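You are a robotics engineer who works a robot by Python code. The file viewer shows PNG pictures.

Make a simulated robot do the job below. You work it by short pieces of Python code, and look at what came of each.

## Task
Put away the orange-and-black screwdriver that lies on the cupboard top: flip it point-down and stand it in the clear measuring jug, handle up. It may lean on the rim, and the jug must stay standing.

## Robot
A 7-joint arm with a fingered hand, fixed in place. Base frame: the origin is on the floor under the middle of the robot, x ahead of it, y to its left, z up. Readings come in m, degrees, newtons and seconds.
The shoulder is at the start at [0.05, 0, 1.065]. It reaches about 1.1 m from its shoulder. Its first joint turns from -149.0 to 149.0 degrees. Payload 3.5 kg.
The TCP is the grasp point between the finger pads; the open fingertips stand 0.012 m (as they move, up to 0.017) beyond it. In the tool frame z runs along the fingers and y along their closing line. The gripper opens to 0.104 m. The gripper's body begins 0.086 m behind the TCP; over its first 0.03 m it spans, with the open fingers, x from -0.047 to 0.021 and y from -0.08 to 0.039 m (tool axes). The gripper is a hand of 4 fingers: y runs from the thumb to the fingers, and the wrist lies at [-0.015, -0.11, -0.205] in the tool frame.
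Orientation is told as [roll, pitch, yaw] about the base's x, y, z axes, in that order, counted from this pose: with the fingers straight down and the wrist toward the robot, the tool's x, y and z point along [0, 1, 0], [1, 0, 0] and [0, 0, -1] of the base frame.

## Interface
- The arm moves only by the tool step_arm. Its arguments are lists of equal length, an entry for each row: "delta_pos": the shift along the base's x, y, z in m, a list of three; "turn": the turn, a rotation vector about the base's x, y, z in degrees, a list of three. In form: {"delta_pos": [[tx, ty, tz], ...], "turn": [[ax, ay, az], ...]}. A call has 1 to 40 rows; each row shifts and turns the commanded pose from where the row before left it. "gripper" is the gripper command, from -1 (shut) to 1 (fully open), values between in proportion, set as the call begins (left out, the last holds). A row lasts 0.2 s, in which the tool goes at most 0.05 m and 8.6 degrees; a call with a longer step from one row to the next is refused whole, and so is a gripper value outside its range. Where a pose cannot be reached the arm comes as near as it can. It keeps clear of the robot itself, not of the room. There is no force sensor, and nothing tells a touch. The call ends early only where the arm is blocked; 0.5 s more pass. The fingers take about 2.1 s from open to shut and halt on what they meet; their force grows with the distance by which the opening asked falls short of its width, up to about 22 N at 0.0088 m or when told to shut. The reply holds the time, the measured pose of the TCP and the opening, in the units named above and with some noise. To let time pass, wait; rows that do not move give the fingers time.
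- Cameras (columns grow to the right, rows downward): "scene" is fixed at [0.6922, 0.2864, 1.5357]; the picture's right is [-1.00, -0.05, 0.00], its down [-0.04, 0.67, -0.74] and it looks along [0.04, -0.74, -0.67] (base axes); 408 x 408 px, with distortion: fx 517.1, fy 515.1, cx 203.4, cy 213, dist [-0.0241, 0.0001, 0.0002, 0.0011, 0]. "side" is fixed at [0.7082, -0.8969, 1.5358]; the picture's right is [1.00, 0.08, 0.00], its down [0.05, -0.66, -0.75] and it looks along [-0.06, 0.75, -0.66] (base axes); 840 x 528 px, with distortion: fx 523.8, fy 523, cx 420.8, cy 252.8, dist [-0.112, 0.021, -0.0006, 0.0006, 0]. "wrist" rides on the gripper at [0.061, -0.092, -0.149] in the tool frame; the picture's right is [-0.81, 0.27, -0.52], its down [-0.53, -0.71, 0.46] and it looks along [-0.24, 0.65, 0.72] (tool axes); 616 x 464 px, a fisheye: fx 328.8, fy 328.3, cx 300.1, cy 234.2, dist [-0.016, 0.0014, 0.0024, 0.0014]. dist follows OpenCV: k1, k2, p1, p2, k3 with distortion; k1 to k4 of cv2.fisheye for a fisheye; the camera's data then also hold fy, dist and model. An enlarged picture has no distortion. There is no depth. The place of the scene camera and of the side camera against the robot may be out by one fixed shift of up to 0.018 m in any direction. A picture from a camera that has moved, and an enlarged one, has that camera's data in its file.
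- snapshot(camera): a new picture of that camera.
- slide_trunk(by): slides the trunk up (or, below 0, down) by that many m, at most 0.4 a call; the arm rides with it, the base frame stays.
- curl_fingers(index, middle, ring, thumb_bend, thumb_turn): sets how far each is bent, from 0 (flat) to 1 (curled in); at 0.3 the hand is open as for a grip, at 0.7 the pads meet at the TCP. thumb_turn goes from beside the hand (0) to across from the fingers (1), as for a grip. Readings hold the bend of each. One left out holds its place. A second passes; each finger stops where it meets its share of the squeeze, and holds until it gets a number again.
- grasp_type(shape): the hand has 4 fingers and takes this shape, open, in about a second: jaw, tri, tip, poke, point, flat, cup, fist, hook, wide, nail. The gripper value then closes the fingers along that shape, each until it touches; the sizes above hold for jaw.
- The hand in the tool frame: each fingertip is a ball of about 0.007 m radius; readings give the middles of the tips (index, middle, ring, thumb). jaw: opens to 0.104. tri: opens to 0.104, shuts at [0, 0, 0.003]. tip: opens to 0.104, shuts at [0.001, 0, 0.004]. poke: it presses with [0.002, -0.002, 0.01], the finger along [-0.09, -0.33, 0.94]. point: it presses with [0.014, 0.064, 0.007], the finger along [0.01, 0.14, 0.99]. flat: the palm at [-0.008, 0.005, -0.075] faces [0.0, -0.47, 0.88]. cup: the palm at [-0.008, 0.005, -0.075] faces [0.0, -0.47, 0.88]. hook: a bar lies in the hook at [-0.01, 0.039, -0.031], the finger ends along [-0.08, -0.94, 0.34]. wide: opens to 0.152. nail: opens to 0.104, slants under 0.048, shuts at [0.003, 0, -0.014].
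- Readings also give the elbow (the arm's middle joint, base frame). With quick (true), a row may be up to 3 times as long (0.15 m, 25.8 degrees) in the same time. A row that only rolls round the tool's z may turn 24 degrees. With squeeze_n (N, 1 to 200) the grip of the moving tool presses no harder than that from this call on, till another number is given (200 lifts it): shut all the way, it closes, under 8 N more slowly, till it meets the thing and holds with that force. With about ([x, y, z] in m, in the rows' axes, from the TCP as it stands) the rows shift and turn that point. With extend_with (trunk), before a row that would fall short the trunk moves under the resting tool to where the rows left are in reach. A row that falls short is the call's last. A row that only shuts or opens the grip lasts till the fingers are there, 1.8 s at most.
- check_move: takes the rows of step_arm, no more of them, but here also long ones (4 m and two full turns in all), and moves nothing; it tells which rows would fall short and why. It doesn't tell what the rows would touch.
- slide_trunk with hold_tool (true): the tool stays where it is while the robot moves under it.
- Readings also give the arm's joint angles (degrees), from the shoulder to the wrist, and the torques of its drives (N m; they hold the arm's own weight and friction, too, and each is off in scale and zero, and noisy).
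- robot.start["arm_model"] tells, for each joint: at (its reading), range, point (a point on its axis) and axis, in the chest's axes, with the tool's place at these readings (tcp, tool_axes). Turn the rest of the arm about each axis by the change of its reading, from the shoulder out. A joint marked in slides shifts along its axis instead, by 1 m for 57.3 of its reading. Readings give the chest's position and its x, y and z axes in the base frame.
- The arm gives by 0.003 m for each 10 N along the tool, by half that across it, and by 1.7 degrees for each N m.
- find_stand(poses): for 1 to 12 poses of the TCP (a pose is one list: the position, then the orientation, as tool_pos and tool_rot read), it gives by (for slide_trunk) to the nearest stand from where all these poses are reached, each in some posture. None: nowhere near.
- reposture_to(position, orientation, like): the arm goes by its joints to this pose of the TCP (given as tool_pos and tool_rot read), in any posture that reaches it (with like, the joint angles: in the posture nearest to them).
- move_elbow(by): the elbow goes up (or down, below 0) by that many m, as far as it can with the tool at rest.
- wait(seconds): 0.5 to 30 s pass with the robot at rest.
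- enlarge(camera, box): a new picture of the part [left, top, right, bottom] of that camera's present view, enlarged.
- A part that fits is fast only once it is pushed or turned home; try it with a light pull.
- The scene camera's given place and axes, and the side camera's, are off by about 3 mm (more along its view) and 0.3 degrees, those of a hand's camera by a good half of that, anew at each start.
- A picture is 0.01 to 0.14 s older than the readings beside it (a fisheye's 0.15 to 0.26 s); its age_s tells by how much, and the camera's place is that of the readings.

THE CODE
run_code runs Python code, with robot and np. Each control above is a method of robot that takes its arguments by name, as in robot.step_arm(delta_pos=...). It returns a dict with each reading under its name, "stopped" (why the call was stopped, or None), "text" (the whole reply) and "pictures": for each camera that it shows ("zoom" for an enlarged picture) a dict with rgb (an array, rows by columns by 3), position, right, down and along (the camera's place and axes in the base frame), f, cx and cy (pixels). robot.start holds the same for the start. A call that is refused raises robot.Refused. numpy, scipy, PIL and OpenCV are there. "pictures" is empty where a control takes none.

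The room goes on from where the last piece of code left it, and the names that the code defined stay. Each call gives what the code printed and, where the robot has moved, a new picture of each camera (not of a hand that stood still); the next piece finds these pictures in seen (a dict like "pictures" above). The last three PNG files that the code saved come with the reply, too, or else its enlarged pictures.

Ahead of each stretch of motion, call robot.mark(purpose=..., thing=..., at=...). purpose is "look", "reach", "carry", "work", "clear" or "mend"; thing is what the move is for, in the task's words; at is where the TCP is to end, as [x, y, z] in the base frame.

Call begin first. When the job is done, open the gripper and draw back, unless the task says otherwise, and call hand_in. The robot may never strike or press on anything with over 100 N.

Request:
begin()

```text
The code runs in /workdir/runs/start0.
time: 0.0
tool_pos: [0.5337, -0.1867, 1.1755]
tool_rot: [0.0, 0.0, 0.1]
finger_gap: 0.1038
shape: jaw
bend: [0.3, 0.3, 0.3, 0.3, 0.97]
fingertips: [[0.0062, 0.0578, 0.0031], [-0.0109, 0.0583, 0.0041], [-0.0283, 0.0585, 0.0], [-0.0003, -0.0596, 0.0016]]
joint angles: [28.3, 126.7, 3.7, 3.7, 16.6, -93.0, -22.4]
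joint torques: [-0.63, 10.02, 15.72, 9.04, 0.29, 0.21, 0.04]
elbow: [0.3521, -0.1623, 1.3207]
trunk travel left (down, up): [-0.55, 0.16]
chest position: [-0.0005, 0.0005, 1.0646]
chest axes: [[1.0, 0.0, 0.0006], [0.0, 1.0, -0.0001], [-0.0006, 0.0001, 1.0]]
at 0 s; pictures: scene, wrist, side
```

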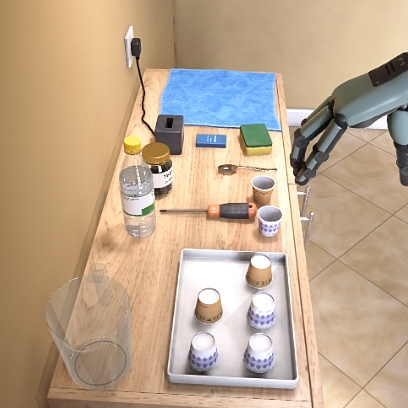

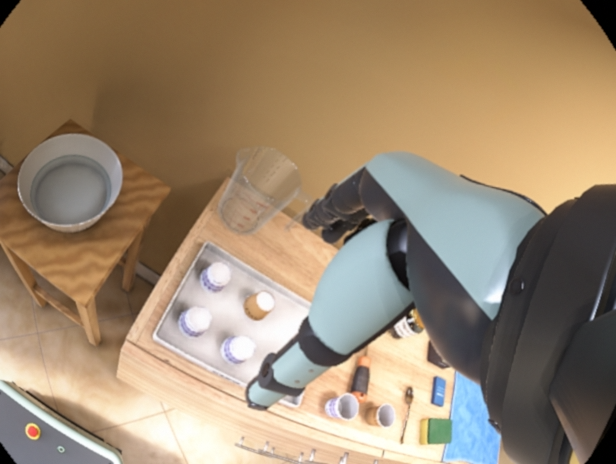

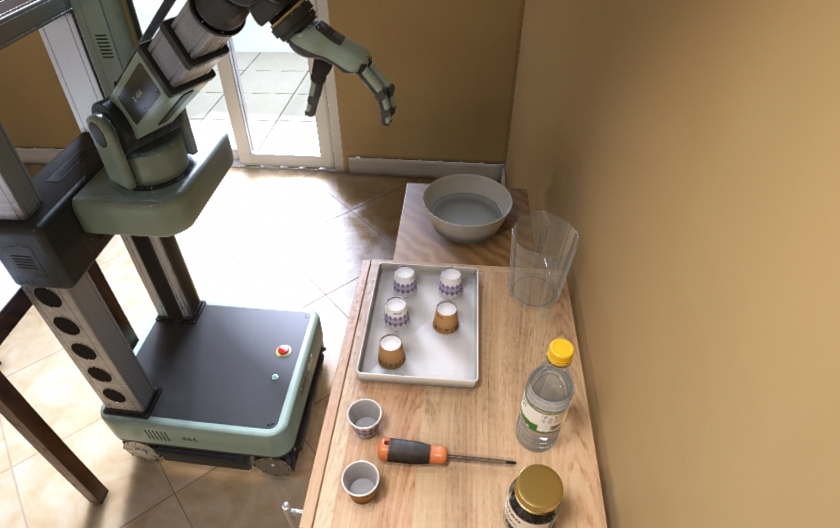

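```python
import json
for k,v in robot.start.items():
    if k not in('pictures','text'): print(k, v)
for c,p in robot.start['pictures'].items():
    print(c,{k:v for k,v in p.items() if k!='rgb'})
z1=robot.enlarge(camera='side',box=[330,380,540,520])
z2=robot.enlarge(camera='scene',box=[150,165,295,250])
z3=robot.enlarge(camera='side',box=[480,195,600,320])
for z in (z1,z2,z3):
    p=z['pictures']['zoom'];print({k:v for k,v in p.items() if k!='rgb'},p['rgb'].shape)
```

```text
stopped None
time 0.0
tool_pos [0.5337, -0.1867, 1.1755]
tool_rot [0.0, 0.0, 0.1]
finger_gap 0.1038
shape jaw
bend [0.3, 0.3, 0.3, 0.3, 0.97]
fingertips [[0.0062, 0.0578, 0.0031], [-0.0109, 0.0583, 0.0041], [-0.0283, 0.0585, 0.0], [-0.0003, -0.0596, 0.0016]]
joint angles [28.3, 126.7, 3.7, 3.7, 16.6, -93.0, -22.4]
joint torques [-0.63, 10.02, 15.72, 9.04, 0.29, 0.21, 0.04]
elbow [0.3521, -0.1623, 1.3207]
trunk travel left (down, up) [-0.55, 0.16]
chest position [-0.0005, 0.0005, 1.0646]
chest axes [[1.0, 0.0, 0.0006], [0.0, 1.0, -0.0001], [-0.0006, 0.0001, 1.0]]
arm_model {'at': [28.31, 126.71, 3.72, 3.72, 16.6, -93.01, -22.38], 'range': [[-147.0, 147.0], [38.0, 138.0], [0.0, 14.0], [0.0, 14.0], [-164.0, 164.0], [-115.0, 115.0], [-172.0, 172.0]], 'point': [[0.0505, -0.0001, -0.1294], [0.0506, -0.0001, 0.0006], [0.2941, -0.1313, 0.2066], [0.3541, -0.1636, 0.2573], [0.3541, -0.1636, 0.2573], [0.4247, -0.2016, 0.317], [0.4638, -0.2016, 0.2651]], 'axis': [[-0.0006, 0.0001, -1.0], [-0.4743, -0.8804, 0.0002], [0.7061, -0.3803, 0.5973], [0.7061, -0.3803, 0.5973], [0.7061, -0.3803, 0.5973], [-0.3043, -0.9246, -0.229], [0.6013, 0.0, -0.799]], 'slides': [False, False, True, True, False, False, False], 'tcp': [0.535, -0.1866, 0.1117], 'tool_axes': [[0.0, 1.0, 0.0], [1.0, 0.0, -0.0006], [-0.0006, 0.0, -1.0]]}
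scene {'position': array([0.6922, 0.2864, 1.5357]), 'right': array([-0.9986, -0.0532,  0.    ]), 'down': array([-0.0355,  0.6662, -0.7449]), 'along': array([ 0.0397, -0.7439, -0.6671]), 'f': 517.1, 'cx': 203.4, 'cy': 213.0, 'fy': 515.1, 'dist': array([-0.0241,  0.0001,  0.0002,  0.0011,  0.    ]), 'model': 'radial', 'age_s': 0.041}
wrist {'position': array([ 0.4402, -0.1245,  1.3252]), 'right': array([ 0.2749, -0.8095,  0.5188]), 'down': array([-0.7127, -0.5338, -0.4552]), 'along': array([ 0.6454, -0.2446, -0.7236]), 'f': 328.8, 'cx': 300.1, 'cy': 234.2, 'fy': 328.3, 'dist': array([-0.016 ,  0.0014,  0.0024,  0.0014]), 'model': 'fisheye', 'age_s': 0.227}
side {'position': array([ 0.7082, -0.8969,  1.5358]), 'right': array([0.9969, 0.079 , 0.    ]), 'down': array([ 0.0524, -0.6613, -0.7483]), 'along': array([-0.0591,  0.746 , -0.6633]), 'f': 523.8, 'cx': 420.8, 'cy': 252.8, 'fy': 523.0, 'dist': array([-0.112 ,  0.021 , -0.0006,  0.0006,  0.    ]), 'model': 'radial', 'age_s': 0.026}
{'position': array([ 0.7082, -0.8969,  1.5358]), 'right': array([0.9969, 0.079 , 0.    ]), 'down': array([ 0.0524, -0.6613, -0.7483]), 'along': array([-0.0591,  0.746 , -0.6633]), 'f': 1844.8, 'cx': 368.0, 'cy': -452.0, 'age_s': 0.026} (526, 840, 3)
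{'position': array([0.6922, 0.2864, 1.5357]), 'right': array([-0.9986, -0.0532,  0.    ]), 'down': array([-0.0355,  0.6662, -0.7449]), 'along': array([ 0.0397, -0.7439, -0.6671]), 'f': 1453.7, 'cx': 150.2, 'cy': 219.4, 'age_s': 0.041} (408, 408, 3)
{'position': array([ 0.7082, -0.8969,  1.5358]), 'right': array([0.9969, 0.079 , 0.    ]), 'down': array([ 0.0524, -0.6613, -0.7483]), 'along': array([-0.0591,  0.746 , -0.6633]), 'f': 2168.9, 'cx': -79.4, 'cy': 242.8, 'age_s': 0.026} (526, 840, 3)
at 0 s; pictures: 002_zoom.png, 003_zoom.png, 004_zoom.png
```

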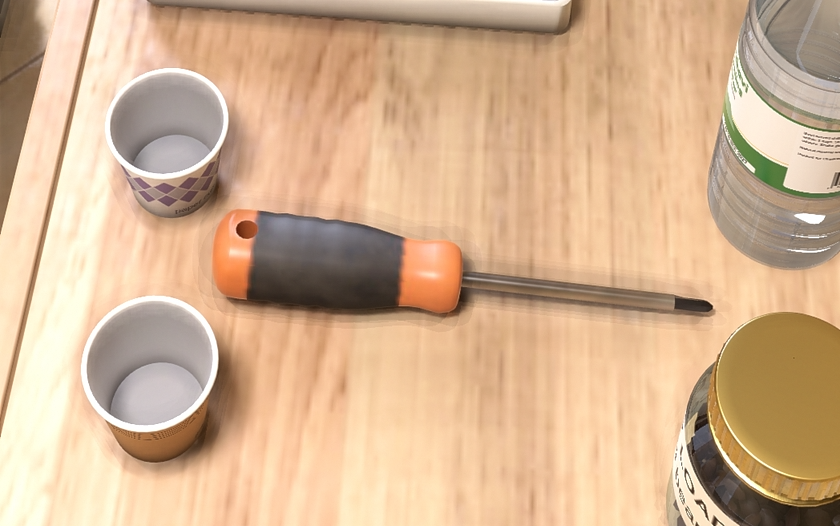

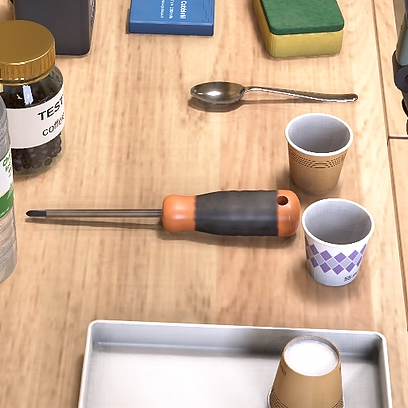

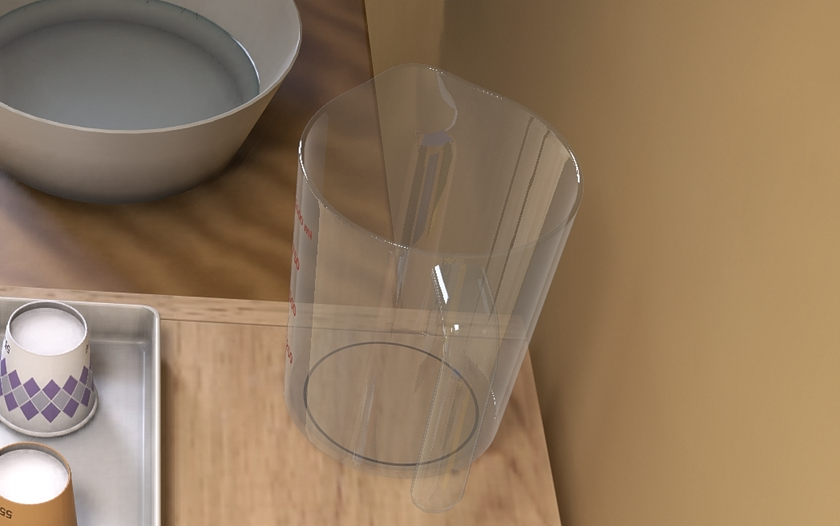

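```python
import cv2
from PIL import Image
def ray(p,u,v):
    fy=p.get('fy',p['f'])
    K=np.array([[p['f'],0,p['cx']],[0,fy,p['cy']],[0,0,1]])
    pt=np.array([[[u,v]]],float)
    if 'dist' in p and p.get('model')=='fisheye':
        x,y=cv2.fisheye.undistortPoints(pt,K,np.array(p['dist'],float))[0,0]
    elif 'dist' in p:
        x,y=cv2.undistortPoints(pt,K,np.array(p['dist'],float))[0,0]
    else:
        x,y=(u-p['cx'])/p['f'],(v-p['cy'])/fy
    d=x*np.array(p['right'])+y*np.array(p['down'])+np.array(p['along'])
    return np.array(p['position']),d/np.linalg.norm(d)
def proj(p,P):
    P=np.atleast_2d(P)-np.array(p['position'])
    c=np.stack([P@p['right'],P@p['down'],P@p['along']],1)
    fy=p.get('fy',p['f'])
    K=np.array([[p['f'],0,p['cx']],[0,fy,p['cy']],[0,0,1]])
    if p.get('model')=='fisheye':
        return cv2.fisheye.projectPoints(c[None],np.zeros(3),np.zeros(3),K,np.array(p['dist'],float))[0][0]
    return cv2.projectPoints(c,np.zeros(3),np.zeros(3),K,np.array(p.get('dist',np.zeros(5)),float))[0][:,0]
def tri(*rs):
    A=np.zeros((3,3));b=np.zeros(3)
    for o,d in rs:
        M=np.eye(3)-np.outer(d,d);A+=M;b+=M@o
    P=np.linalg.solve(A,b)
    return P.round(4),[round(float(np.linalg.norm(np.cross(P-o,d))),4) for o,d in rs]
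def onz(r,z):
    o,d=r;return (o+d*(z-o[2])/d[2]).round(4)
S1=z1['pictures']['zoom'];C1=z2['pictures']['zoom'];S2=z3['pictures']['zoom']
print('tip',tri(ray(S1,713,306),ray(C1,25,213)))
print('shaft root',tri(ray(S1,464,280),ray(C1,162,213)))
print('hole',tri(ray(S1,246,229),ray(C1,282,200)))
print('butt',tri(ray(S1,213,252),ray(C1,301,213)))
print('cup purple',tri(ray(S1,167,123),ray(C1,338,222)))
print('cup brown',tri(ray(S1,150,363),ray(C1,319,134)))
z4=robot.enlarge(camera='scene',box=[25,255,165,400]);C2=z4['pictures']['zoom']
z5=robot.enlarge(camera='wrist',box=[200,135,320,245]);W2=z5['pictures']['zoom']
z6=robot.enlarge(camera='wrist',box=[310,330,430,440]);W1=z6['pictures']['zoom']
```

```text
tip (array([ 0.8253, -0.5287,  0.806 ]), [0.0051, 0.0051])
shaft root (array([ 0.7226, -0.5289,  0.8115]), [0.0042, 0.0042])
hole (array([ 0.6337, -0.5252,  0.8323]), [0.0046, 0.0046])
butt (array([ 0.6192, -0.5283,  0.8174]), [0.004, 0.004])
cup purple (array([ 0.5958, -0.4882,  0.8456]), [0.0041, 0.0041])
cup brown (array([ 0.6058, -0.5883,  0.8455]), [0.0043, 0.0043])
at 0 s; pictures: 005_zoom.png, 006_zoom.png, 007_zoom.png
```

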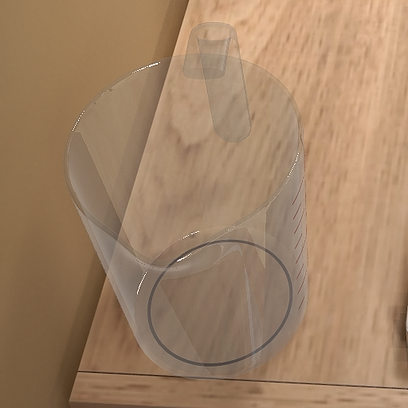

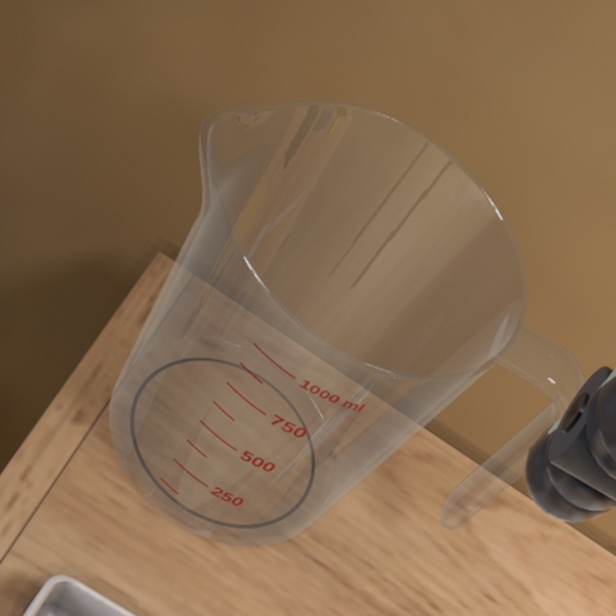

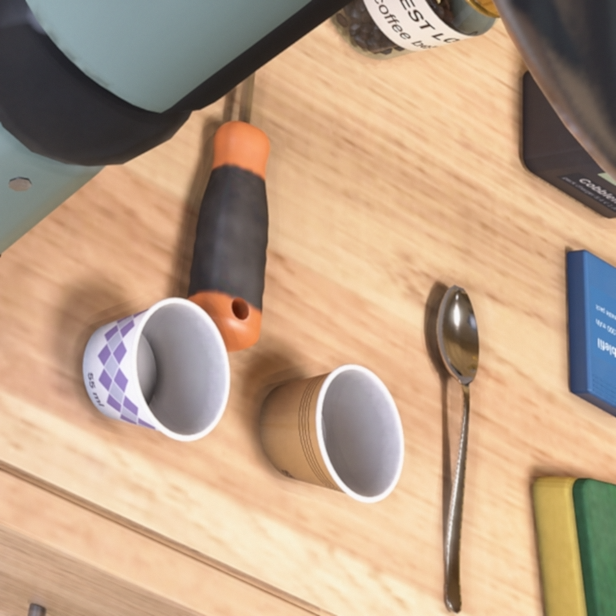

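```python
for nm,P,uv in [('hole',[0.6337,-0.5252,0.8323],(240,309)),('cupP',[0.5958,-0.4882,0.8456],(181,369)),('cupB',[0.6058,-0.5883,0.8455],(360,433)),('root',[0.7226,-0.5289,0.8115],(240,128))]:
    o,d=ray(W1,*uv);v=np.array(P)-o;print(nm,d.round(3),(d*(v@d)-v).round(4),proj(W1,P))
z7=robot.enlarge(camera='side',box=[280,20,420,140]);S3=z7['pictures']['zoom']
z8=robot.enlarge(camera='scene',box=[280,90,408,218]);C3=z8['pictures']['zoom']
from scipy.spatial.transform import Rotation as Rot
R0=np.array([[0,1,0],[1,0,0],[0,0,-1.]]).T
def Rof(rpy): return Rot.from_euler('xyz',rpy,degrees=True).as_matrix()@R0
def rpyof(R): return Rot.from_matrix(R@R0.T).as_euler('xyz',degrees=True)
st=robot.start
tips=np.array(st['tool_pos'])+np.array(st['fingertips'])@Rof(st['tool_rot']).T
print(tips,proj(S3,tips),proj(C3,tips))
```

```text
hole [ 0.273 -0.608 -0.745] [-0.0121 -0.0031 -0.0019] [[241.40655339 277.64551524]]
cupP [ 0.23  -0.59  -0.774] [-0.0125 -0.0028 -0.0016] [[183.3298648  333.72120403]]
cupB [ 0.223 -0.679 -0.7  ] [-0.0127 -0.0027 -0.0014] [[360.21918088 398.78657907]]
root [ 0.38  -0.572 -0.727] [-0.0118 -0.003  -0.0038] [[243.80355861 101.81101685]]
[[ 0.59148909 -0.18039913  1.1724    ]
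 [ 0.59201894 -0.19749823  1.1714    ]
 [ 0.5922493  -0.21489786  1.1755    ]
 [ 0.47410061 -0.18710402  1.1739    ]] [[557.14505784 418.97221   ]
 [552.21514281 443.95681185]
 [545.36334204 456.77722764]
 [231.40293535 411.7922101 ]] [[108.24274583 289.39394981]
 [101.44413398 262.58048107]
 [ 97.55277394 225.42381924]
 [437.32408126 285.31514668]]
at 0 s; pictures: 008_zoom.png, 009_zoom.png
```

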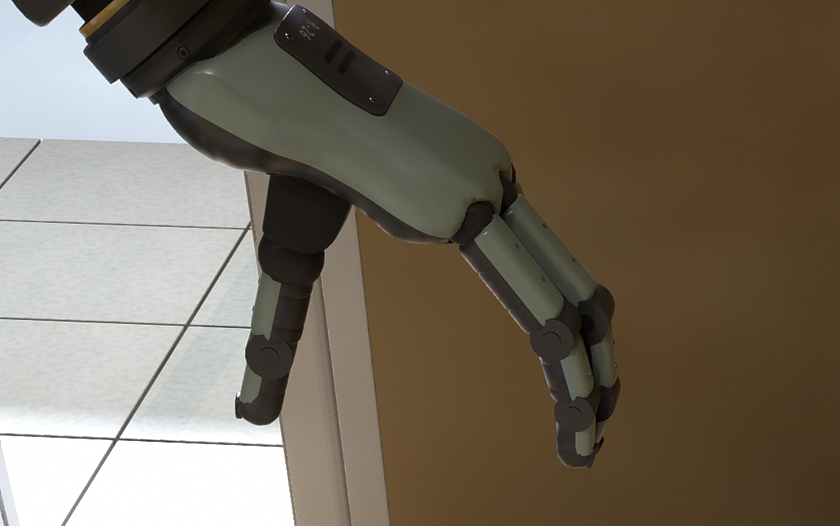

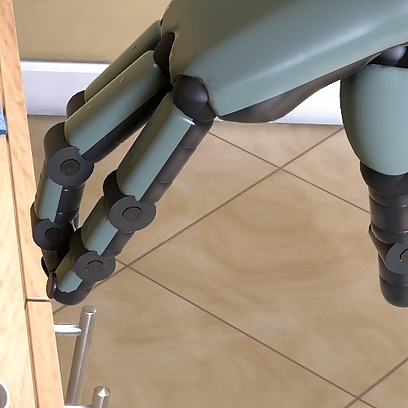

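```python
from scipy.optimize import least_squares
def adj(p,sh,rv):
    q=dict(p);R=Rot.from_rotvec(rv).as_matrix()
    q['position']=np.array(p['position'])+sh
    for k in('right','down','along'):q[k]=R@np.array(p[k])
    return q
SS=robot.start['pictures']['side'];CC=robot.start['pictures']['scene'];WW=robot.start['pictures']['wrist']
obs={ 'tip':[('s',S1,713,306),('c',C1,25,213)],
 'root':[('s',S1,464,280),('c',C1,162,213)],
 'hole':[('s',S1,246,229),('c',C1,282,200),('w',W1,240,309)],
 'cupP':[('s',S1,167,123),('c',C1,338,222),('w',W1,181,369)],
 'cupB':[('s',S1,150,363),('c',C1,319,134),('w',W1,360,433)],
 'jugbase':[('s',S2,391,403),('c',C2,220,302),('w',W2,223,442)],
 'spoonend':[('c',C1,357,97),('w',W1,455,611)],
}
known=[(tips[3],('s',S3,261,407)),(tips[2],('s',S3,575,449)),(tips[0],('c',C3,70,286)),(tips[3],('c',C3,399,289))]
names=list(obs)
def cams(x):
    t=x[:3]
    return {'s':(t+x[3:6],x[6:9]),'c':(t+x[9:12],x[12:15]),'w':(x[15:18],x[18:21])}
def res(x):
    cm=cams(x);r=[x[:3]/0.012,x[3:6]/0.0025,x[6:9]/0.004,x[9:12]/0.0025,x[12:15]/0.004,x[15:18]/0.0013,x[18:21]/0.0022]
    for i,n in enumerate(names):
        P=x[21+3*i:24+3*i]
        for c,p,u,v in obs[n]: r.append((proj(adj(p,*cm[c]),P)[0]-[u,v])/1.5)
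    for P,(c,p,u,v) in known: r.append((proj(adj(p,*cm[c]),P)[0]-[u,v])/3)
    return np.concatenate(r)
x0=np.concatenate([np.zeros(21)]+[tri(*[ray(p,u,v) for c,p,u,v in obs[n]])[0] for n in names])
sol=least_squares(res,x0,x_scale=0.01);cm=cams(sol.x);print(cm,sol.cost)
for i,n in enumerate(names):print(n,sol.x[21+3*i:24+3*i].round(4))
print(sol.fun[21:].round(1))
A=lambda c,p:adj(p,*cm[c])
# jug rim
rim={'s':(S2,[(300,150),(304,172),(340,220),(400,246),(450,256),(510,249),(560,218),(579,180),(570,150),(545,121),(325,103)]),
 'c':(C2,[(66,160),(76,125),(110,88),(155,64),(250,66),(290,100),(303,140),(298,160),(80,210)]),
 'w':(W2,[(500,215),(526,280),(515,335),(455,376),(390,377),(320,345),(250,268),(430,140),(370,110)])}
def rr(x):
    r=[]
    for c,(p,l) in rim.items():
        for u,v in l:
            o,d=ray(A(c,p),u,v);P=o+d*(x[2]-o[2])/d[2];r.append(np.hypot(*(P[:2]-x[:2]))-x[3])
    return r
s=least_squares(rr,[0.83,-0.13,0.95,0.06]);print('rim',s.x.round(4),s.fun.round(4))
zb=sol.x[21+3*5+2]
print('base ring',[onz(ray(A('s',S2),u,v),zb) for u,v in [(304,395),(478,412)]])
print('spout',tri(ray(A('s',S2),412,65),ray(A('w',W2),210,116),ray(A('c',C2),145,290)))
```

```text
{'s': (array([-0.00998643, -0.00439002, -0.00120706]), array([ 0.0011278 , -0.00262738,  0.00081958])), 'c': (array([-0.01218377, -0.00422011, -0.00340904]), array([-0.00034485,  0.00556582, -0.00137578])), 'w': (array([-0.00034897,  0.00021308,  0.0001735 ]), array([ 8.04414609e-04,  8.32649069e-05, -6.48130693e-04]))} 4.79283063102596
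tip [ 0.8121 -0.5319  0.8039]
root [ 0.7099 -0.5319  0.8094]
hole [ 0.6208 -0.528   0.8301]
cupP [ 0.5829 -0.491   0.8434]
cupB [ 0.5928 -0.5913  0.843 ]
jugbase [ 0.8651 -0.1659  0.7967]
spoonend [ 0.5543 -0.697   0.8012]
[ 0.3 -0.   0.5  0.1 -0.3 -0.  -0.5 -0.   0.5 -0.1  0.3  0.1  0.   0.4
 -0.1 -0.  -0.   0.2  0.1 -0.1 -0.   0.   0.   0.1  0.1 -0.   0.   0.2
  0.3 -0.  -0.  -0.3 -0.2 -0.5 -0.3  0.1 -0.3 -0.7 -0.3  0.5 -0.5  1.1
  0.2 -0.9]
rim [ 0.864  -0.1652  0.9435  0.0595] [-0.0005 -0.0006  0.0012 -0.      0.0007 -0.0006 -0.0023 -0.0004 -0.0001
  0.0004  0.0004  0.      0.0005 -0.0002  0.0002 -0.0007 -0.0016  0.
 -0.0005  0.0006  0.0002  0.0015  0.0003 -0.0003  0.0013  0.0012 -0.0008
  0.0004 -0.0002]
base ring [array([ 0.8243, -0.1637,  0.7967]), array([ 0.9056, -0.1682,  0.7967])]
spout (array([ 0.8647, -0.0896,  0.9388]), [0.0045, 0.0063, 0.0054])
at 0 s; pictures: none, as the robot has not moved
```

```python
s_,c_,w_=A('s',SS),A('c',CC),A('w',WW)
print('bottle cap',tri(ray(s_,561,347),ray(c_,132,141)))
print('jar lid',tri(ray(s_,540,484),ray(c_,155,150)))
print('back edge side',[onz(ray(s_,u,v),0.795) for u,v in [(566,280),(590,420),(607,525)]])
print('back edge scene',[onz(ray(c_,u,v),0.795) for u,v in [(49,388),(145,70)]])
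print('front edge',[onz(ray(s_,u,v),0.795) for u,v in [(363,261),(301,525)]])
print('socket',[ray(c_,u,v) for u,v in [(130,26)]])
print('wall/floor corner',onz(ray(s_,503,178),0),onz(ray(s_,507,165),0.08))
for nm,z,l in [('cupP',0.8434,[(107,123),(229,123),(167,69),(167,178)]),('cupB',0.843,[(82,363),(218,363),(150,297),(150,431)])]:
    print(nm,[onz(ray(A('s',S1),u,v),z) for u,v in l])
print('handle edges')
for (u,v1,v2) in [(232,210,298),(255,211,302),(300,216,307),(340,222,310),(375,229,309),(402,238,307),(440,240,312)]:
    o,d1=ray(A('s',S1),u,v1);o,d2=ray(A('s',S1),u,v2);m=(d1+d2)/2
    P=o+m*(-0.5317-o[1])/m[1];print(P.round(4),round(np.linalg.norm(P-o)*np.linalg.norm(d1-d2),4))
T0=np.array(st['tool_pos']);Rs=Rof(st['tool_rot'])
def ontool(c,p,u,v,xt):
    o,d=ray(A(c,p),u,v);o=Rs.T@(o-T0);d=Rs.T@d
    return (o+d*(xt-o[0])/d[0]).round(4)
print('index',[ontool('c',C3,u,v,x) for u,v,x in [(70,286,.006),(94,266,.014),(126,214,.014),(192,100,.008)]])
print('ring',[ontool('s',S3,u,v,x) for u,v,x in [(575,449,-.028),(573,411,-.036),(552,341,-.036),(480,220,-.030)]])
print('thumb',[ontool('s',S3,u,v,x) for u,v,x in [(261,407,0),(270,355,-.009),(292,265,0),(312,190,0)]])
print('palm edge',[ontool('s',S3,u,v,-0.04) for u,v in [(450,243),(350,205),(270,175),(200,150),(160,97),(510,165),(400,85)]])
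z9=robot.enlarge(camera='scene',box=[90,10,200,140])
z10=robot.enlarge(camera='side',box=[470,120,640,330])
```

```text
bottle cap (array([ 0.8432, -0.4795,  1.0151]), [0.0006, 0.0006])
jar lid (array([ 0.8243, -0.6098,  0.9059]), [0.0005, 0.0005])
back edge side [array([ 0.9341, -0.1267,  0.795 ]), array([ 0.9343, -0.4472,  0.795 ]), array([ 0.9351, -0.6135,  0.795 ])]
back edge scene [array([ 0.937, -0.118,  0.795]), array([ 0.9345, -1.1972,  0.795 ])]
front edge [array([ 0.5148, -0.1038,  0.795 ]), array([ 0.5145, -0.6448,  0.795 ])]
socket [(array([0.68001623, 0.28217989, 1.53229096]), array([ 0.17840769, -0.91215315, -0.36898147]))]
wall/floor corner [0.9508 1.4622 0.    ] [0.9636 1.4647 0.08  ]
cupP [array([ 0.558 , -0.493 ,  0.8434]), array([ 0.6088, -0.4888,  0.8434]), array([ 0.5788, -0.4654,  0.8434]), array([ 0.587 , -0.5157,  0.8434])]
cupB [array([ 0.5672, -0.5933,  0.843 ]), array([ 0.6183, -0.5892,  0.843 ]), array([ 0.5885, -0.5658,  0.843 ]), array([ 0.597 , -0.6161,  0.843 ])]
handle edges
[ 0.6146 -0.5317  0.816 ] 0.0337
[ 0.6241 -0.5317  0.8154] 0.0349
[ 0.6426 -0.5317  0.8141] 0.0348
[ 0.6591 -0.5317  0.8129] 0.0336
[ 0.6735 -0.5317  0.8127] 0.0305
[ 0.6846 -0.5317  0.8114] 0.0263
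[ 0.7002 -0.5317  0.811 ] 0.0274
index [array([0.006 , 0.0575, 0.0017]), array([ 0.014 ,  0.052 , -0.0135]), array([ 0.014 ,  0.0445, -0.0358]), array([ 0.008 ,  0.0291, -0.077 ])]
ring [array([-0.028 ,  0.0588, -0.0005]), array([-0.036 ,  0.0599, -0.0187]), array([-0.036 ,  0.0539, -0.0436]), array([-0.03  ,  0.0315, -0.0812])]
thumb [array([ 0.    , -0.0594,  0.0025]), array([-0.009 , -0.0506, -0.022 ]), array([ 0.    , -0.0411, -0.051 ]), array([ 0.    , -0.0308, -0.0774])]
palm edge [array([-0.04  ,  0.0231, -0.0774]), array([-0.04  , -0.0082, -0.0887]), array([-0.04  , -0.0329, -0.0975]), array([-0.04  , -0.0543, -0.1047]), array([-0.04  , -0.0644, -0.1207]), array([-0.04  ,  0.0442, -0.1031]), array([-0.04  ,  0.0116, -0.1266])]
at 0 s; pictures: 010_zoom.png, 011_zoom.png
```

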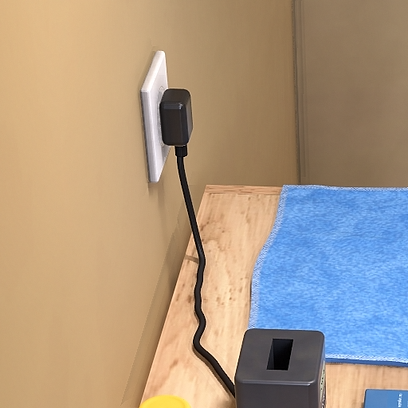

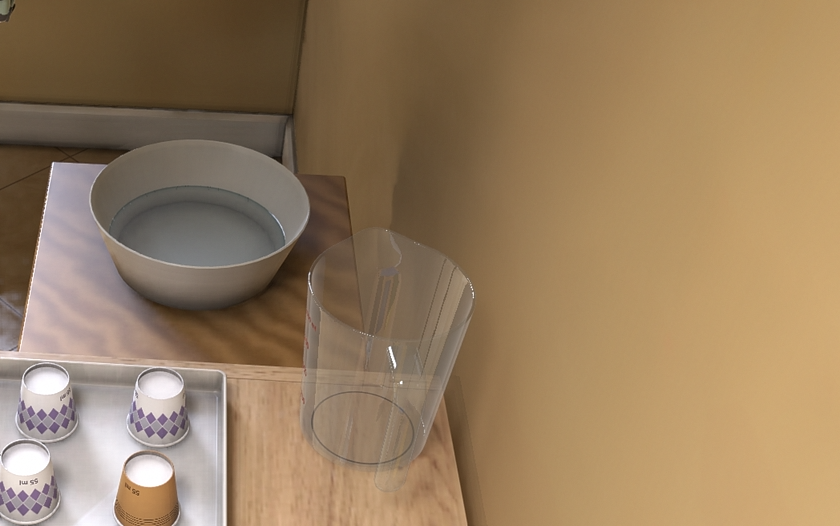

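```python
def Rpick(beta,tilt=3.3):
    b=np.radians(beta+tilt)
    z=np.array([np.cos(b),0,-np.sin(b)]);y=np.array([0,1.,0]);return np.stack([np.cross(y,z),y,z],1)
def Rplace(beta,lean,phi):
    a=np.radians(beta-lean);p=np.radians(phi)
    z=np.array([np.sin(a)*np.cos(p),np.sin(a)*np.sin(p),-np.cos(a)]);y=np.array([np.sin(p),-np.cos(p),0]);return np.stack([np.cross(y,z),y,z],1)
am=st['arm_model'];chest0=np.array(st['chest position'])
def fk(q):
    T=np.eye(4)
    for i in range(7):
        M=np.eye(4);a=np.array(am['axis'][i]);a=a/np.linalg.norm(a);d=np.radians(q[i]-am['at'][i])
        if am['slides'][i]:M[:3,3]=a*d
        else:
            R=Rot.from_rotvec(a*d).as_matrix();p=np.array(am['point'][i]);M[:3,:3]=R;M[:3,3]=p-R@p
        T=T@M
    return T[:3,:3]@am['tcp']+T[:3,3]+chest0,T[:3,:3]@np.array(am['tool_axes']).T
def ik(P,R,q0):
    def f(q):
        p,r=fk(q);return np.concatenate([(p-P)*10,Rot.from_matrix(r@R.T).as_rotvec(),[(q[2]-q[3])*.01]])
    return least_squares(f,q0).x
def jpath(ws,q,n=8):
    for (P0,Ra),(P1,Rb) in zip(ws[:-1],ws[1:]):
        rv=Rot.from_matrix(Rb@Ra.T).as_rotvec()
        for t in np.linspace(0,1,n+1)[1:]:
            q=ik(np.array(P0)*(1-t)+np.array(P1)*t,Rot.from_rotvec(rv*t).as_matrix()@Ra,q)
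            if round(t*n)%2==0:print(q.round(1))
        print('--',np.degrees(np.linalg.norm(rv)).round(1))
Rp=Rpick(58);Rq=Rplace(58,10,85)
jpath([(T0,Rs),([0.65,-0.532,0.92],Rp),([0.65,-0.532,0.814],Rp),([0.65,-0.53,1.0],Rp),([0.864,-0.15,1.14],Rq),([0.864,-0.15,0.955],Rq)],np.array(st['joint angles']))
robot.mark(purpose='reach',thing='orange-and-black screwdriver',at=[0.652,-0.532,0.816])
r=robot.grasp_type(shape='tri');print(r['text'])
S4=robot.enlarge(camera='side',box=[280,20,420,140])['pictures']['zoom']
C4=robot.enlarge(camera='scene',box=[280,90,408,218])['pictures']['zoom']
```

```text
[ 38.6 115.8   4.5   4.5  32.3 -87.9 -55.9]
[ 45.2 106.    6.5   6.5  42.8 -90.4 -87.9]
[  49.2   98.5    9.1    9.1   46.7  -97.5 -116.8]
[  51.3   93.    12.2   12.2   44.5 -105.4 -143.6]
-- 93.4
[  51.3   91.1   12.1   12.1   44.2 -104.1 -144.9]
[  51.3   89.3   12.1   12.1   43.9 -102.8 -146.3]
[  51.3   87.4   12.2   12.2   43.6 -101.4 -147.6]
[  51.3   85.6   12.2   12.2   43.3 -100.1 -148.8]
-- 0.0
[  51.3   88.8   12.1   12.1   43.8 -102.4 -146.6]
[  51.3   92.1   12.1   12.1   44.3 -104.7 -144.2]
[  51.3   95.3   12.2   12.2   45.  -107.  -141.9]
[  51.2   98.5   12.3   12.3   45.7 -109.2 -139.4]
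-- 0.0
[  44.8  100.2   12.    12.    52.  -104.8 -103.5]
[ 38.3 101.7  11.6  11.6  55.7 -96.8 -69.2]
[ 31.4 103.2  11.2  11.2  55.6 -86.7 -35.7]
[ 23.7 105.   10.9  10.9  50.9 -76.7  -0.9]
-- 116.0
[ 23.7 101.6  10.6  10.6  51.5 -74.7  -3.6]
[ 23.7  98.2  10.3  10.3  52.3 -72.6  -6.4]
[ 23.7  94.8  10.2  10.2  53.3 -70.5  -9.3]
[ 23.7  91.3  10.1  10.1  54.3 -68.4 -12.3]
-- 0.0
time: 0.9
tool_pos: [0.534, -0.1866, 1.1752]
tool_rot: [0.0, -0.1, 0.1]
finger_gap: 0.1022
shape: tri
bend: [0.31, 0.3, 0.92, 0.3, 0.97]
fingertips: [[0.0086, 0.0584, 0.0027], [-0.0089, 0.0586, 0.0043], [-0.0248, -0.0076, -0.0501], [-0.0003, -0.0596, 0.0016]]
joint angles: [28.3, 126.7, 3.7, 3.7, 16.6, -92.9, -22.4]
joint torques: [-0.64, 9.91, 15.79, 9.62, 0.28, 0.13, 0.02]
elbow: [0.3521, -0.1623, 1.3207]
trunk travel left (down, up): [-0.55, 0.16]
chest position: [-0.0005, 0.0005, 1.0646]
chest axes: [[1.0, 0.0, 0.0006], [0.0, 1.0, -0.0001], [-0.0006, 0.0001, 1.0]]
at 1 s; pictures: scene, wrist, side, 013_zoom.png, 014_zoom.png
```

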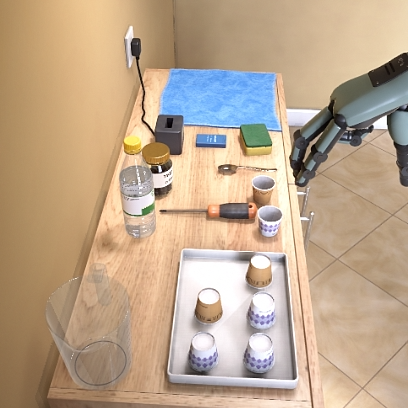

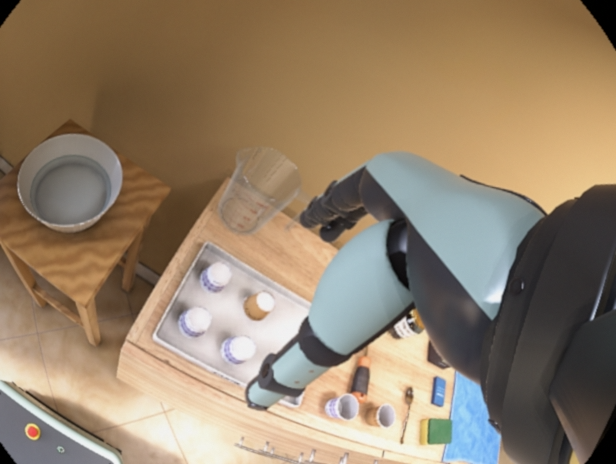

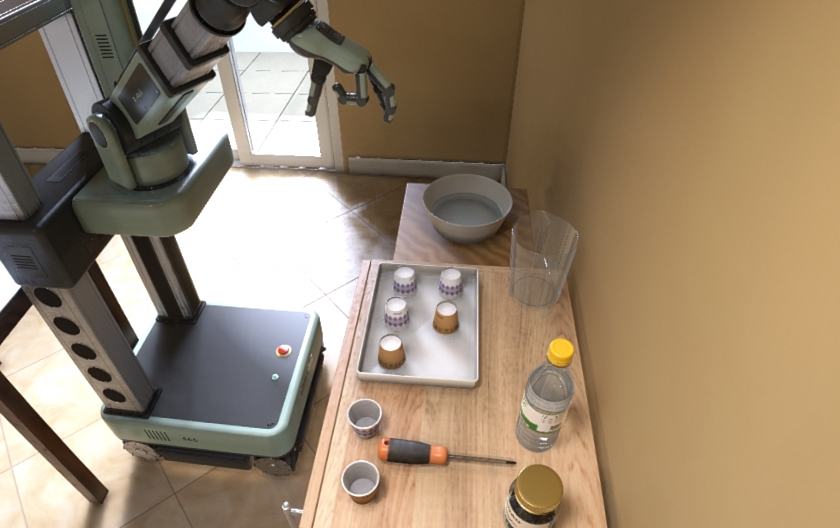

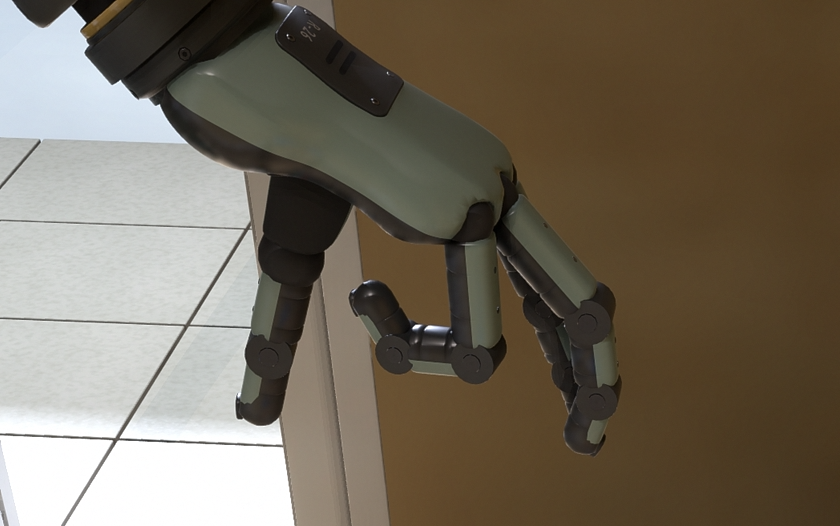

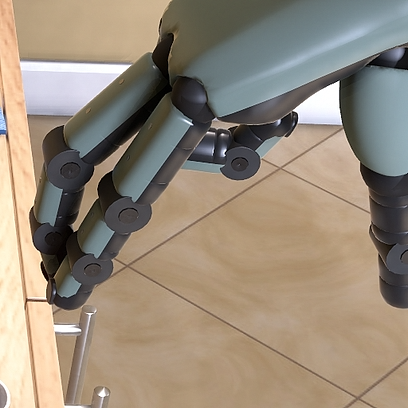

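```python
print('ring',[ontool('s',S4,u,v,x) for u,v,x in [(370,297,-.025),(393,354,-.034),(476,363,-.035),(480,220,-.030)]])
print('mid',[ontool('s',S4,u,v,x) for u,v,x in [(583,436,-.009),(596,402,-.017),(587,322,-.018),(508,195,-.011)]])
def two(mcp,tip,l1,l2,sg):
    a=np.array(mcp[1:]);b=np.array(tip[1:]);d=np.linalg.norm(b-a);u=(b-a)/d
    s=(l1*l1-l2*l2+d*d)/(2*d);h=np.sqrt(max(l1*l1-s*s,0));n=np.array([u[1],-u[0]])*sg
    p=a+u*s+n*h;return [tip[0],p[0],p[1]]
def hand(gap):
    y=gap/2+0.007;L=[]
    def chain(ps,rs):
        for a,b,ra,rb in zip(ps[:-1],ps[1:],rs[:-1],rs[1:]):
            for t in np.linspace(0,1,8):L.append(list(np.array(a)*(1-t)+np.array(b)*t)+[ra*(1-t)+rb*t])
    k=(0.059-y)/0.052
    chain([(.008,.029,-.077),(.0086,.0445-.018*k,-.035),(.0086,.052-.032*k,-.011),(.0086,y,.008)],[.01,.01,.009,.007])
    chain([(-.011,.034,-.085),(-.009,.059-.02*k,-.042),(-.009,.063-.034*k,-.012),(-.009,y,.009)],[.01,.01,.009,.007])
    chain([(-.028,.031,-.081),(-.028,.031,-.036),(-.026,.001,-.036),(-.025,-.008,-.05)],[.01,.01,.009,.007])
    chain([(0,-.031,-.08),(0,-.041+.01*k,-.051),(0,-.051+.028*k,-.02),(0,-y,.007)],[.02,.012,.01,.007])
    for x in(-.035,.012):chain([(x,.03,-.09),(x,-.01,-.10),(x,-.055,-.118)],[.012]*3)
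    chain([(.061,-.092,-.149),(.061,-.1,-.16)],[.025,.025])
    return np.array(L)
def ringdist(P,c,r,z):
    return np.hypot(np.hypot(P[:,0]-c[0],P[:,1]-c[1])-r,P[:,2]-z)
cups=[((.583,-.491),.0255),((.5928,-.591),.0255)]
JC=np.array([0.8645,-0.1655]);JZ=0.9435;JB=0.798
for beta in(50,55,60,65,70,80):
  for gx in(0.645,0.65,0.655):
    R=Rpick(beta);H=hand(0.06);T=np.array([gx,-.5317,0.8175]);P=T+H[:,:3]@R.T
    cc=[(ringdist(P,c,r,.8435)-H[:,3]).min() for c,r in cups];tb=(P[:,2]-H[:,3]).min()-.796
    out=[]
    for lean in(5,10,15):
        R2=Rplace(beta,lean,85);tipt=R.T@(np.array([.8125,-.5319,.804])-T)
        T2=np.array([*JC,JB])-R2@tipt;H2=hand(0.052);P2=T2+H2[:,:3]@R2.T
        out.append((ringdist(P2,JC,.0595,JZ)-H2[:,3]).min())
    print(beta,gx,'cups',np.round(cc,3),'table',round(tb,4),'rim',np.round(out,3),T2.round(3))
```

```text
ring [array([-0.025 , -0.0087, -0.0517]), array([-0.034 , -0.0007, -0.0359]), array([-0.035 ,  0.0276, -0.0343]), array([-0.03  ,  0.0315, -0.0812])]
mid [array([-0.009 ,  0.059 ,  0.0043]), array([-0.017 ,  0.0652, -0.0129]), array([-0.018 ,  0.0633, -0.0425]), array([-0.011 ,  0.0378, -0.0822])]
50 0.645 cups [-0.004  0.001] table 0.0029 rim [0.018 0.013 0.004] [ 0.868 -0.126  0.961]
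50 0.65 cups [-0.     0.004] table 0.0029 rim [0.014 0.011 0.002] [ 0.868 -0.127  0.957]
50 0.655 cups [0.004 0.007] table 0.0029 rim [ 0.01   0.008 -0.   ] [ 0.868 -0.129  0.952]
55 0.645 cups [-0.001  0.004] table 0.0032 rim [0.017 0.012 0.003] [ 0.868 -0.126  0.961]
55 0.65 cups [0.004 0.007] table 0.0032 rim [0.013 0.011 0.003] [ 0.868 -0.127  0.957]
55 0.655 cups [0.008 0.011] table 0.0032 rim [0.008 0.009 0.   ] [ 0.868 -0.129  0.952]
60 0.645 cups [0.003 0.006] table 0.0035 rim [0.014 0.012 0.002] [ 0.868 -0.126  0.961]
60 0.65 cups [0.007 0.01 ] table 0.0035 rim [0.009 0.011 0.002] [ 0.868 -0.127  0.957]
60 0.655 cups [0.012 0.014] table 0.0035 rim [0.005 0.008 0.   ] [ 0.868 -0.129  0.952]
65 0.645 cups [0.006 0.009] table 0.0039 rim [0.011 0.011 0.002] [ 0.868 -0.126  0.961]
65 0.65 cups [0.011 0.013] table 0.0039 rim [0.006 0.01  0.001] [ 0.868 -0.127  0.957]
65 0.655 cups [0.015 0.018] table 0.0039 rim [0.002 0.007 0.   ] [ 0.868 -0.129  0.952]
70 0.645 cups [0.009 0.012] table 0.0044 rim [0.007 0.011 0.001] [ 0.868 -0.126  0.961]
70 0.65 cups [0.014 0.016] table 0.0044 rim [0.003 0.01  0.   ] [ 0.868 -0.127  0.957]
70 0.655 cups [0.019 0.021] table 0.0044 rim [-0.002  0.007  0.   ] [ 0.868 -0.129  0.952]
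80 0.645 cups [0.015 0.017] table 0.0056 rim [-0.001  0.007  0.   ] [ 0.868 -0.126  0.961]
80 0.65 cups [0.02  0.022] table 0.0056 rim [-0.005  0.002 -0.001] [ 0.868 -0.127  0.957]
80 0.655 cups [0.025 0.026] table 0.0056 rim [-0.009 -0.002  0.001] [ 0.868 -0.129  0.952]
at 1 s; pictures: none, as the robot has not moved
```

```python
from math import comb
cmd={'P':np.array([0.5338,-0.1866,1.1754]),'R':Rof([0,0,0.1])}
def bez(ps,t):
    n=len(ps)-1;return sum(comb(n,i)*t**i*(1-t)**(n-i)*np.array(p,float) for i,p in enumerate(ps))
def ease(t):return 0.75*(3*t*t-2*t**3)+0.25*t
def plan(ctrl,R1,n,r0=0,r1=1):
    ps=[cmd['P']]+list(ctrl);rv=Rot.from_matrix(R1@cmd['R'].T).as_rotvec();out=[]
    for i in range(1,n+1):
        t=i/n;s=np.clip((t-r0)/(r1-r0),0,1)
        out.append((bez(ps,ease(t)),Rot.from_rotvec(rv*ease(s)).as_matrix()@cmd['R']))
    return out
def rows(poses):
    P,R=cmd['P'],cmd['R'];dp=[];tr=[]
    for p,r in poses:
        dp.append((p-P).tolist());tr.append(Rot.from_matrix(r@R.T).as_rotvec(degrees=True).tolist());P,R=p,r
    print('max step',np.linalg.norm(dp,axis=1).max().round(4),np.linalg.norm(tr,axis=1).max().round(2))
    return dict(delta_pos=dp,turn=tr)
def go(poses,**kw):
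    r=robot.step_arm(**rows(poses),**kw);cmd['P'],cmd['R']=poses[-1]
    print(r['text']);print('cmd',cmd['P'].round(4),rpyof(cmd['R']).round(1),'stopped',r['stopped']);return r
BETA=65;Rp=Rpick(BETA);G=np.array([0.649,-0.5317,0.8175])
pl=plan([[0.60,-0.40,1.14],[0.649,-0.5317,1.02],[0.649,-0.5317,0.875]],Rp,18,0,0.9)
ck=robot.check_move(**rows(pl+[(G,Rp)]));print(ck['text'])
```

```text
max step 0.0575 7.78
would fall short: row 7, 8, 9, 10, 11, 12, 13, 14, 15, 16, 17, 18, 19 (row 7: the arm would meet the robot's body; short by 0.013 m and 3.0 degrees; another posture of the arm reaches the last pose; with extend_with the robot looks for a place from which the rows are in reach)
fingertips at the last pose, as now bent (base frame): [[0.643, -0.474, 0.813], [0.659, -0.473, 0.818], [0.654, -0.539, 0.874], [0.65, -0.591, 0.817]]
at 1 s; pictures: scene, wrist, side
```

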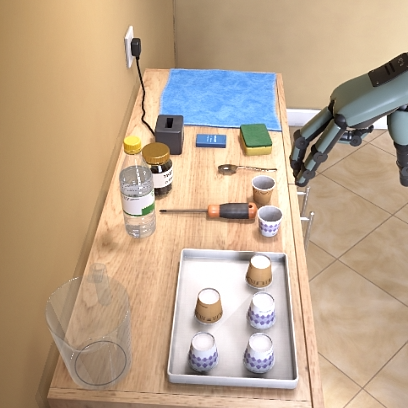

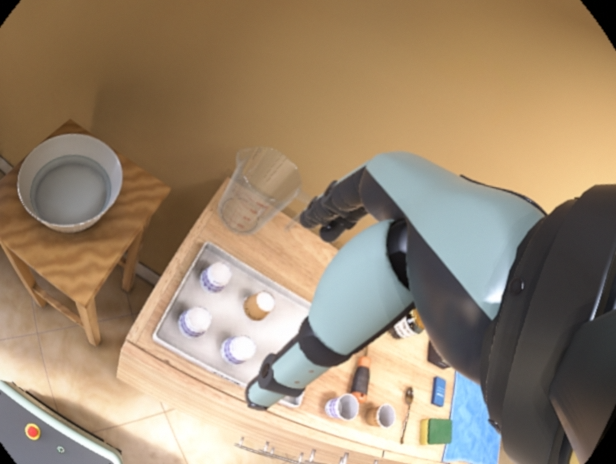

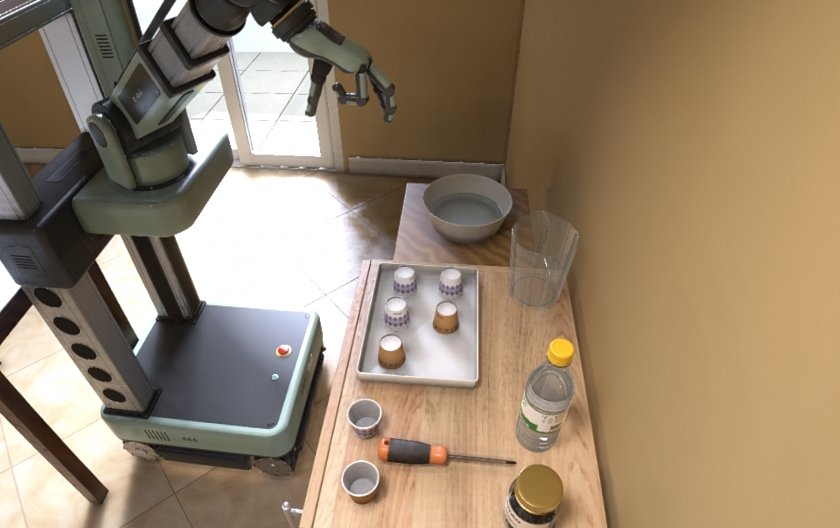

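```python
q=np.array(st['joint angles'])
for p,r_ in pl+[(G,Rp)]:
    q=ik(p,r_,q);print(p.round(3),q.round(1))
print(robot.find_stand(poses=[list(G)+list(rpyof(Rp))])['text'])
import io,contextlib
def chk(poses):
    with contextlib.redirect_stdout(io.StringIO()): rw=rows(poses)
    return robot.check_move(**rw)['text'].split('\n')[0]
for r0,r1 in[(0.3,1),(0.5,1),(0,0.5)]:
    print(r0,r1,chk(plan([[0.60,-0.40,1.05],[0.649,-0.5317,0.95],[0.649,-0.5317,0.875]],Rp,18,r0,r1)+[(G,Rp)]))
```

```text
[ 0.538 -0.2    1.173] [ 30.1 125.7   3.9   3.9  18.6 -92.5 -26. ]
[ 0.544 -0.22   1.169] [ 32.4 124.2   4.2   4.2  21.6 -91.9 -31.4]
[ 0.553 -0.246  1.163] [ 35.3 122.2   4.7   4.7  25.2 -91.5 -38.5]
[ 0.562 -0.277  1.154] [ 38.2 119.8   5.2   5.2  29.2 -91.4 -46.8]
[ 0.573 -0.31   1.142] [ 40.9 117.1   5.9   5.9  33.1 -91.7 -56. ]
[ 0.584 -0.344  1.128] [ 43.3 114.2   6.7   6.7  36.7 -92.7 -65.6]
[ 0.596 -0.378  1.11 ] [ 45.4 111.3   7.6   7.6  39.7 -94.2 -75.4]
[ 0.606 -0.41   1.089] [ 47.  108.4   8.4   8.4  42.  -96.1 -85.1]
[ 0.616 -0.439  1.066] [ 48.2 105.7   9.3   9.3  43.4 -98.2 -94.5]
[ 0.625 -0.465  1.041] [  49.1  103.1   10.1   10.1   44.1 -100.4 -103.5]
[ 0.632 -0.486  1.015] [  49.6  100.7   10.8   10.8   44.2 -102.5 -111.9]
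[ 0.638 -0.502  0.989] [  50.    98.5   11.3   11.3   43.7 -104.3 -119.7]
[ 0.643 -0.515  0.963] [  50.1   96.6   11.8   11.8   42.8 -105.7 -126.5]
[ 0.646 -0.523  0.938] [  50.2   94.8   12.1   12.1   41.8 -106.6 -132.4]
[ 0.648 -0.528  0.917] [  50.1   93.3   12.4   12.4   40.8 -107.1 -136.9]
[ 0.649 -0.531  0.898] [  50.1   92.    12.5   12.5   40.  -107.2 -140.1]
[ 0.649 -0.532  0.884] [  50.1   91.1   12.5   12.5   39.7 -106.6 -141. ]
[ 0.649 -0.532  0.875] [  50.1   90.4   12.5   12.5   39.6 -106.1 -141.5]
[ 0.649 -0.532  0.818] [  50.1   86.5   12.6   12.6   39.  -103.1 -144. ]
by: None
0.3 1 every row is in reach
0.5 1 every row is in reach
0 0.5 would fall short: row 4, 5, 6, 7, 8, 9, 10, 11, 12, 13, 14, 15, 16, 17, 18, 19 (row 4: the arm would meet the robot's body; short by 0.005 m and 2.0 degrees; another posture of the arm reaches the last pose; with extend_with the robot looks for a place from which the rows are in reach)
at 1 s; pictures: scene, wrist, side
```

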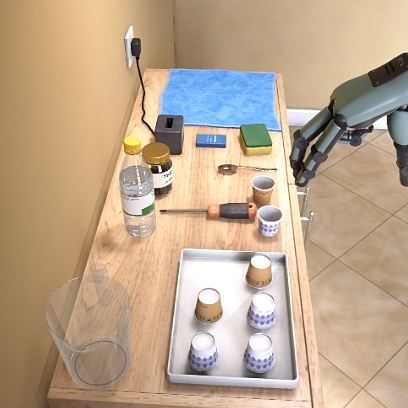

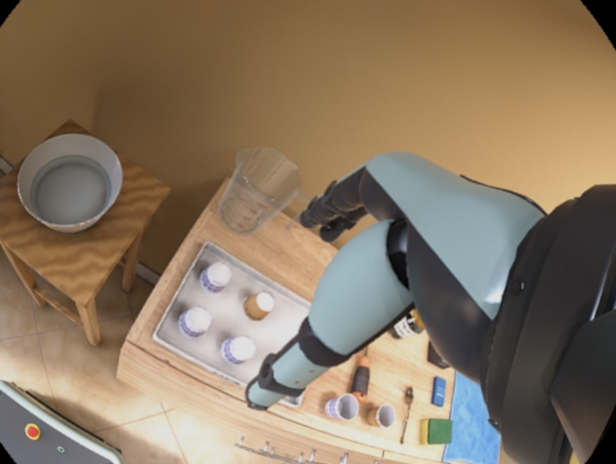

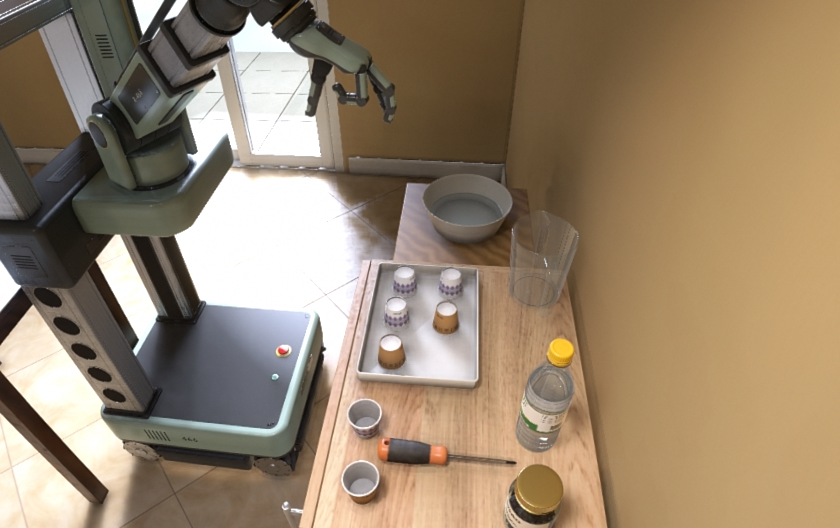

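```python
q0=np.array(st['joint angles'])
for j6 in(-86,-90,-93,-96,-100):
    qa=np.array([45,100,11,11,40,j6,-25.]);qs=[q0+(qa-q0)*t for t in(.25,.5,.75,1)]+[np.array([45,100,11,11,40,j6,j7]) for j7 in range(-35,-156,-10)]
    print(j6,chk([fk(q) for q in qs]))
for j6 in(-96,-100,-104,-108):
    qa=np.array([45,100,11,11,40,-80,-25.]);qs=[q0+(qa-q0)*t for t in(.25,.5,.75,1)]+[np.array([45,100,11,11,40,-80,j7]) for j7 in(-55,-85,-115,-145)]+[np.array([45,100,11,11,40,j6,j7]) for j7 in range(-145,-60,10)]
    print('back',j6,chk([fk(q) for q in qs]))
```

```text
-86 every row is in reach
-90 every row is in reach
-93 every row is in reach
-96 would fall short: row 9, 10, 11, 12, 13, 14, 15, 16, 17 (row 9: the arm would meet the robot's body; short by 0.006 m and 10.0 degrees; another posture of the arm reaches the last pose; with extend_with the robot looks for a place from which the rows are in reach)
-100 would fall short: row 8, 9, 10, 11, 12, 13, 14, 15, 16, 17 (row 8: the arm would meet the robot's body; short by 0.003 m and 5.0 degrees; another posture of the arm reaches the last pose; with extend_with the robot looks for a place from which the rows are in reach)
back -96 would fall short: row 16, 17 (row 16: the arm would meet the robot's body; short by 0.008 m and 12.0 degrees; another posture of the arm reaches the last pose; with extend_with the robot looks for a place from which the rows are in reach)
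back -100 would fall short: row 15, 16, 17 (row 15: the arm would meet the robot's body; short by 0.005 m and 7.0 degrees; the last pose is in reach with the trunk moved by 0.15 m; with extend_with the robot looks for a place from which the rows are in reach)
back -104 would fall short: row 15, 16, 17 (row 15: the arm would meet the robot's body; short by 0.007 m and 10.0 degrees; no clear posture reaches the last pose from here; it does with the tool turned by [-3.0, -14.0, -3.0] degrees about the base axes; with extend_with the robot looks for a place from which the rows are in reach)
back -108 would fall short: row 15, 16, 17 (row 15: the arm would meet the robot's body; short by 0.009 m and 13.0 degrees; no clear posture reaches the last pose from here; it does with the tool turned by [-5.0, -29.0, -6.0] degrees about the base axes; with extend_with the robot looks for a place from which the rows are in reach)
at 1 s; pictures: scene, wrist, side
```

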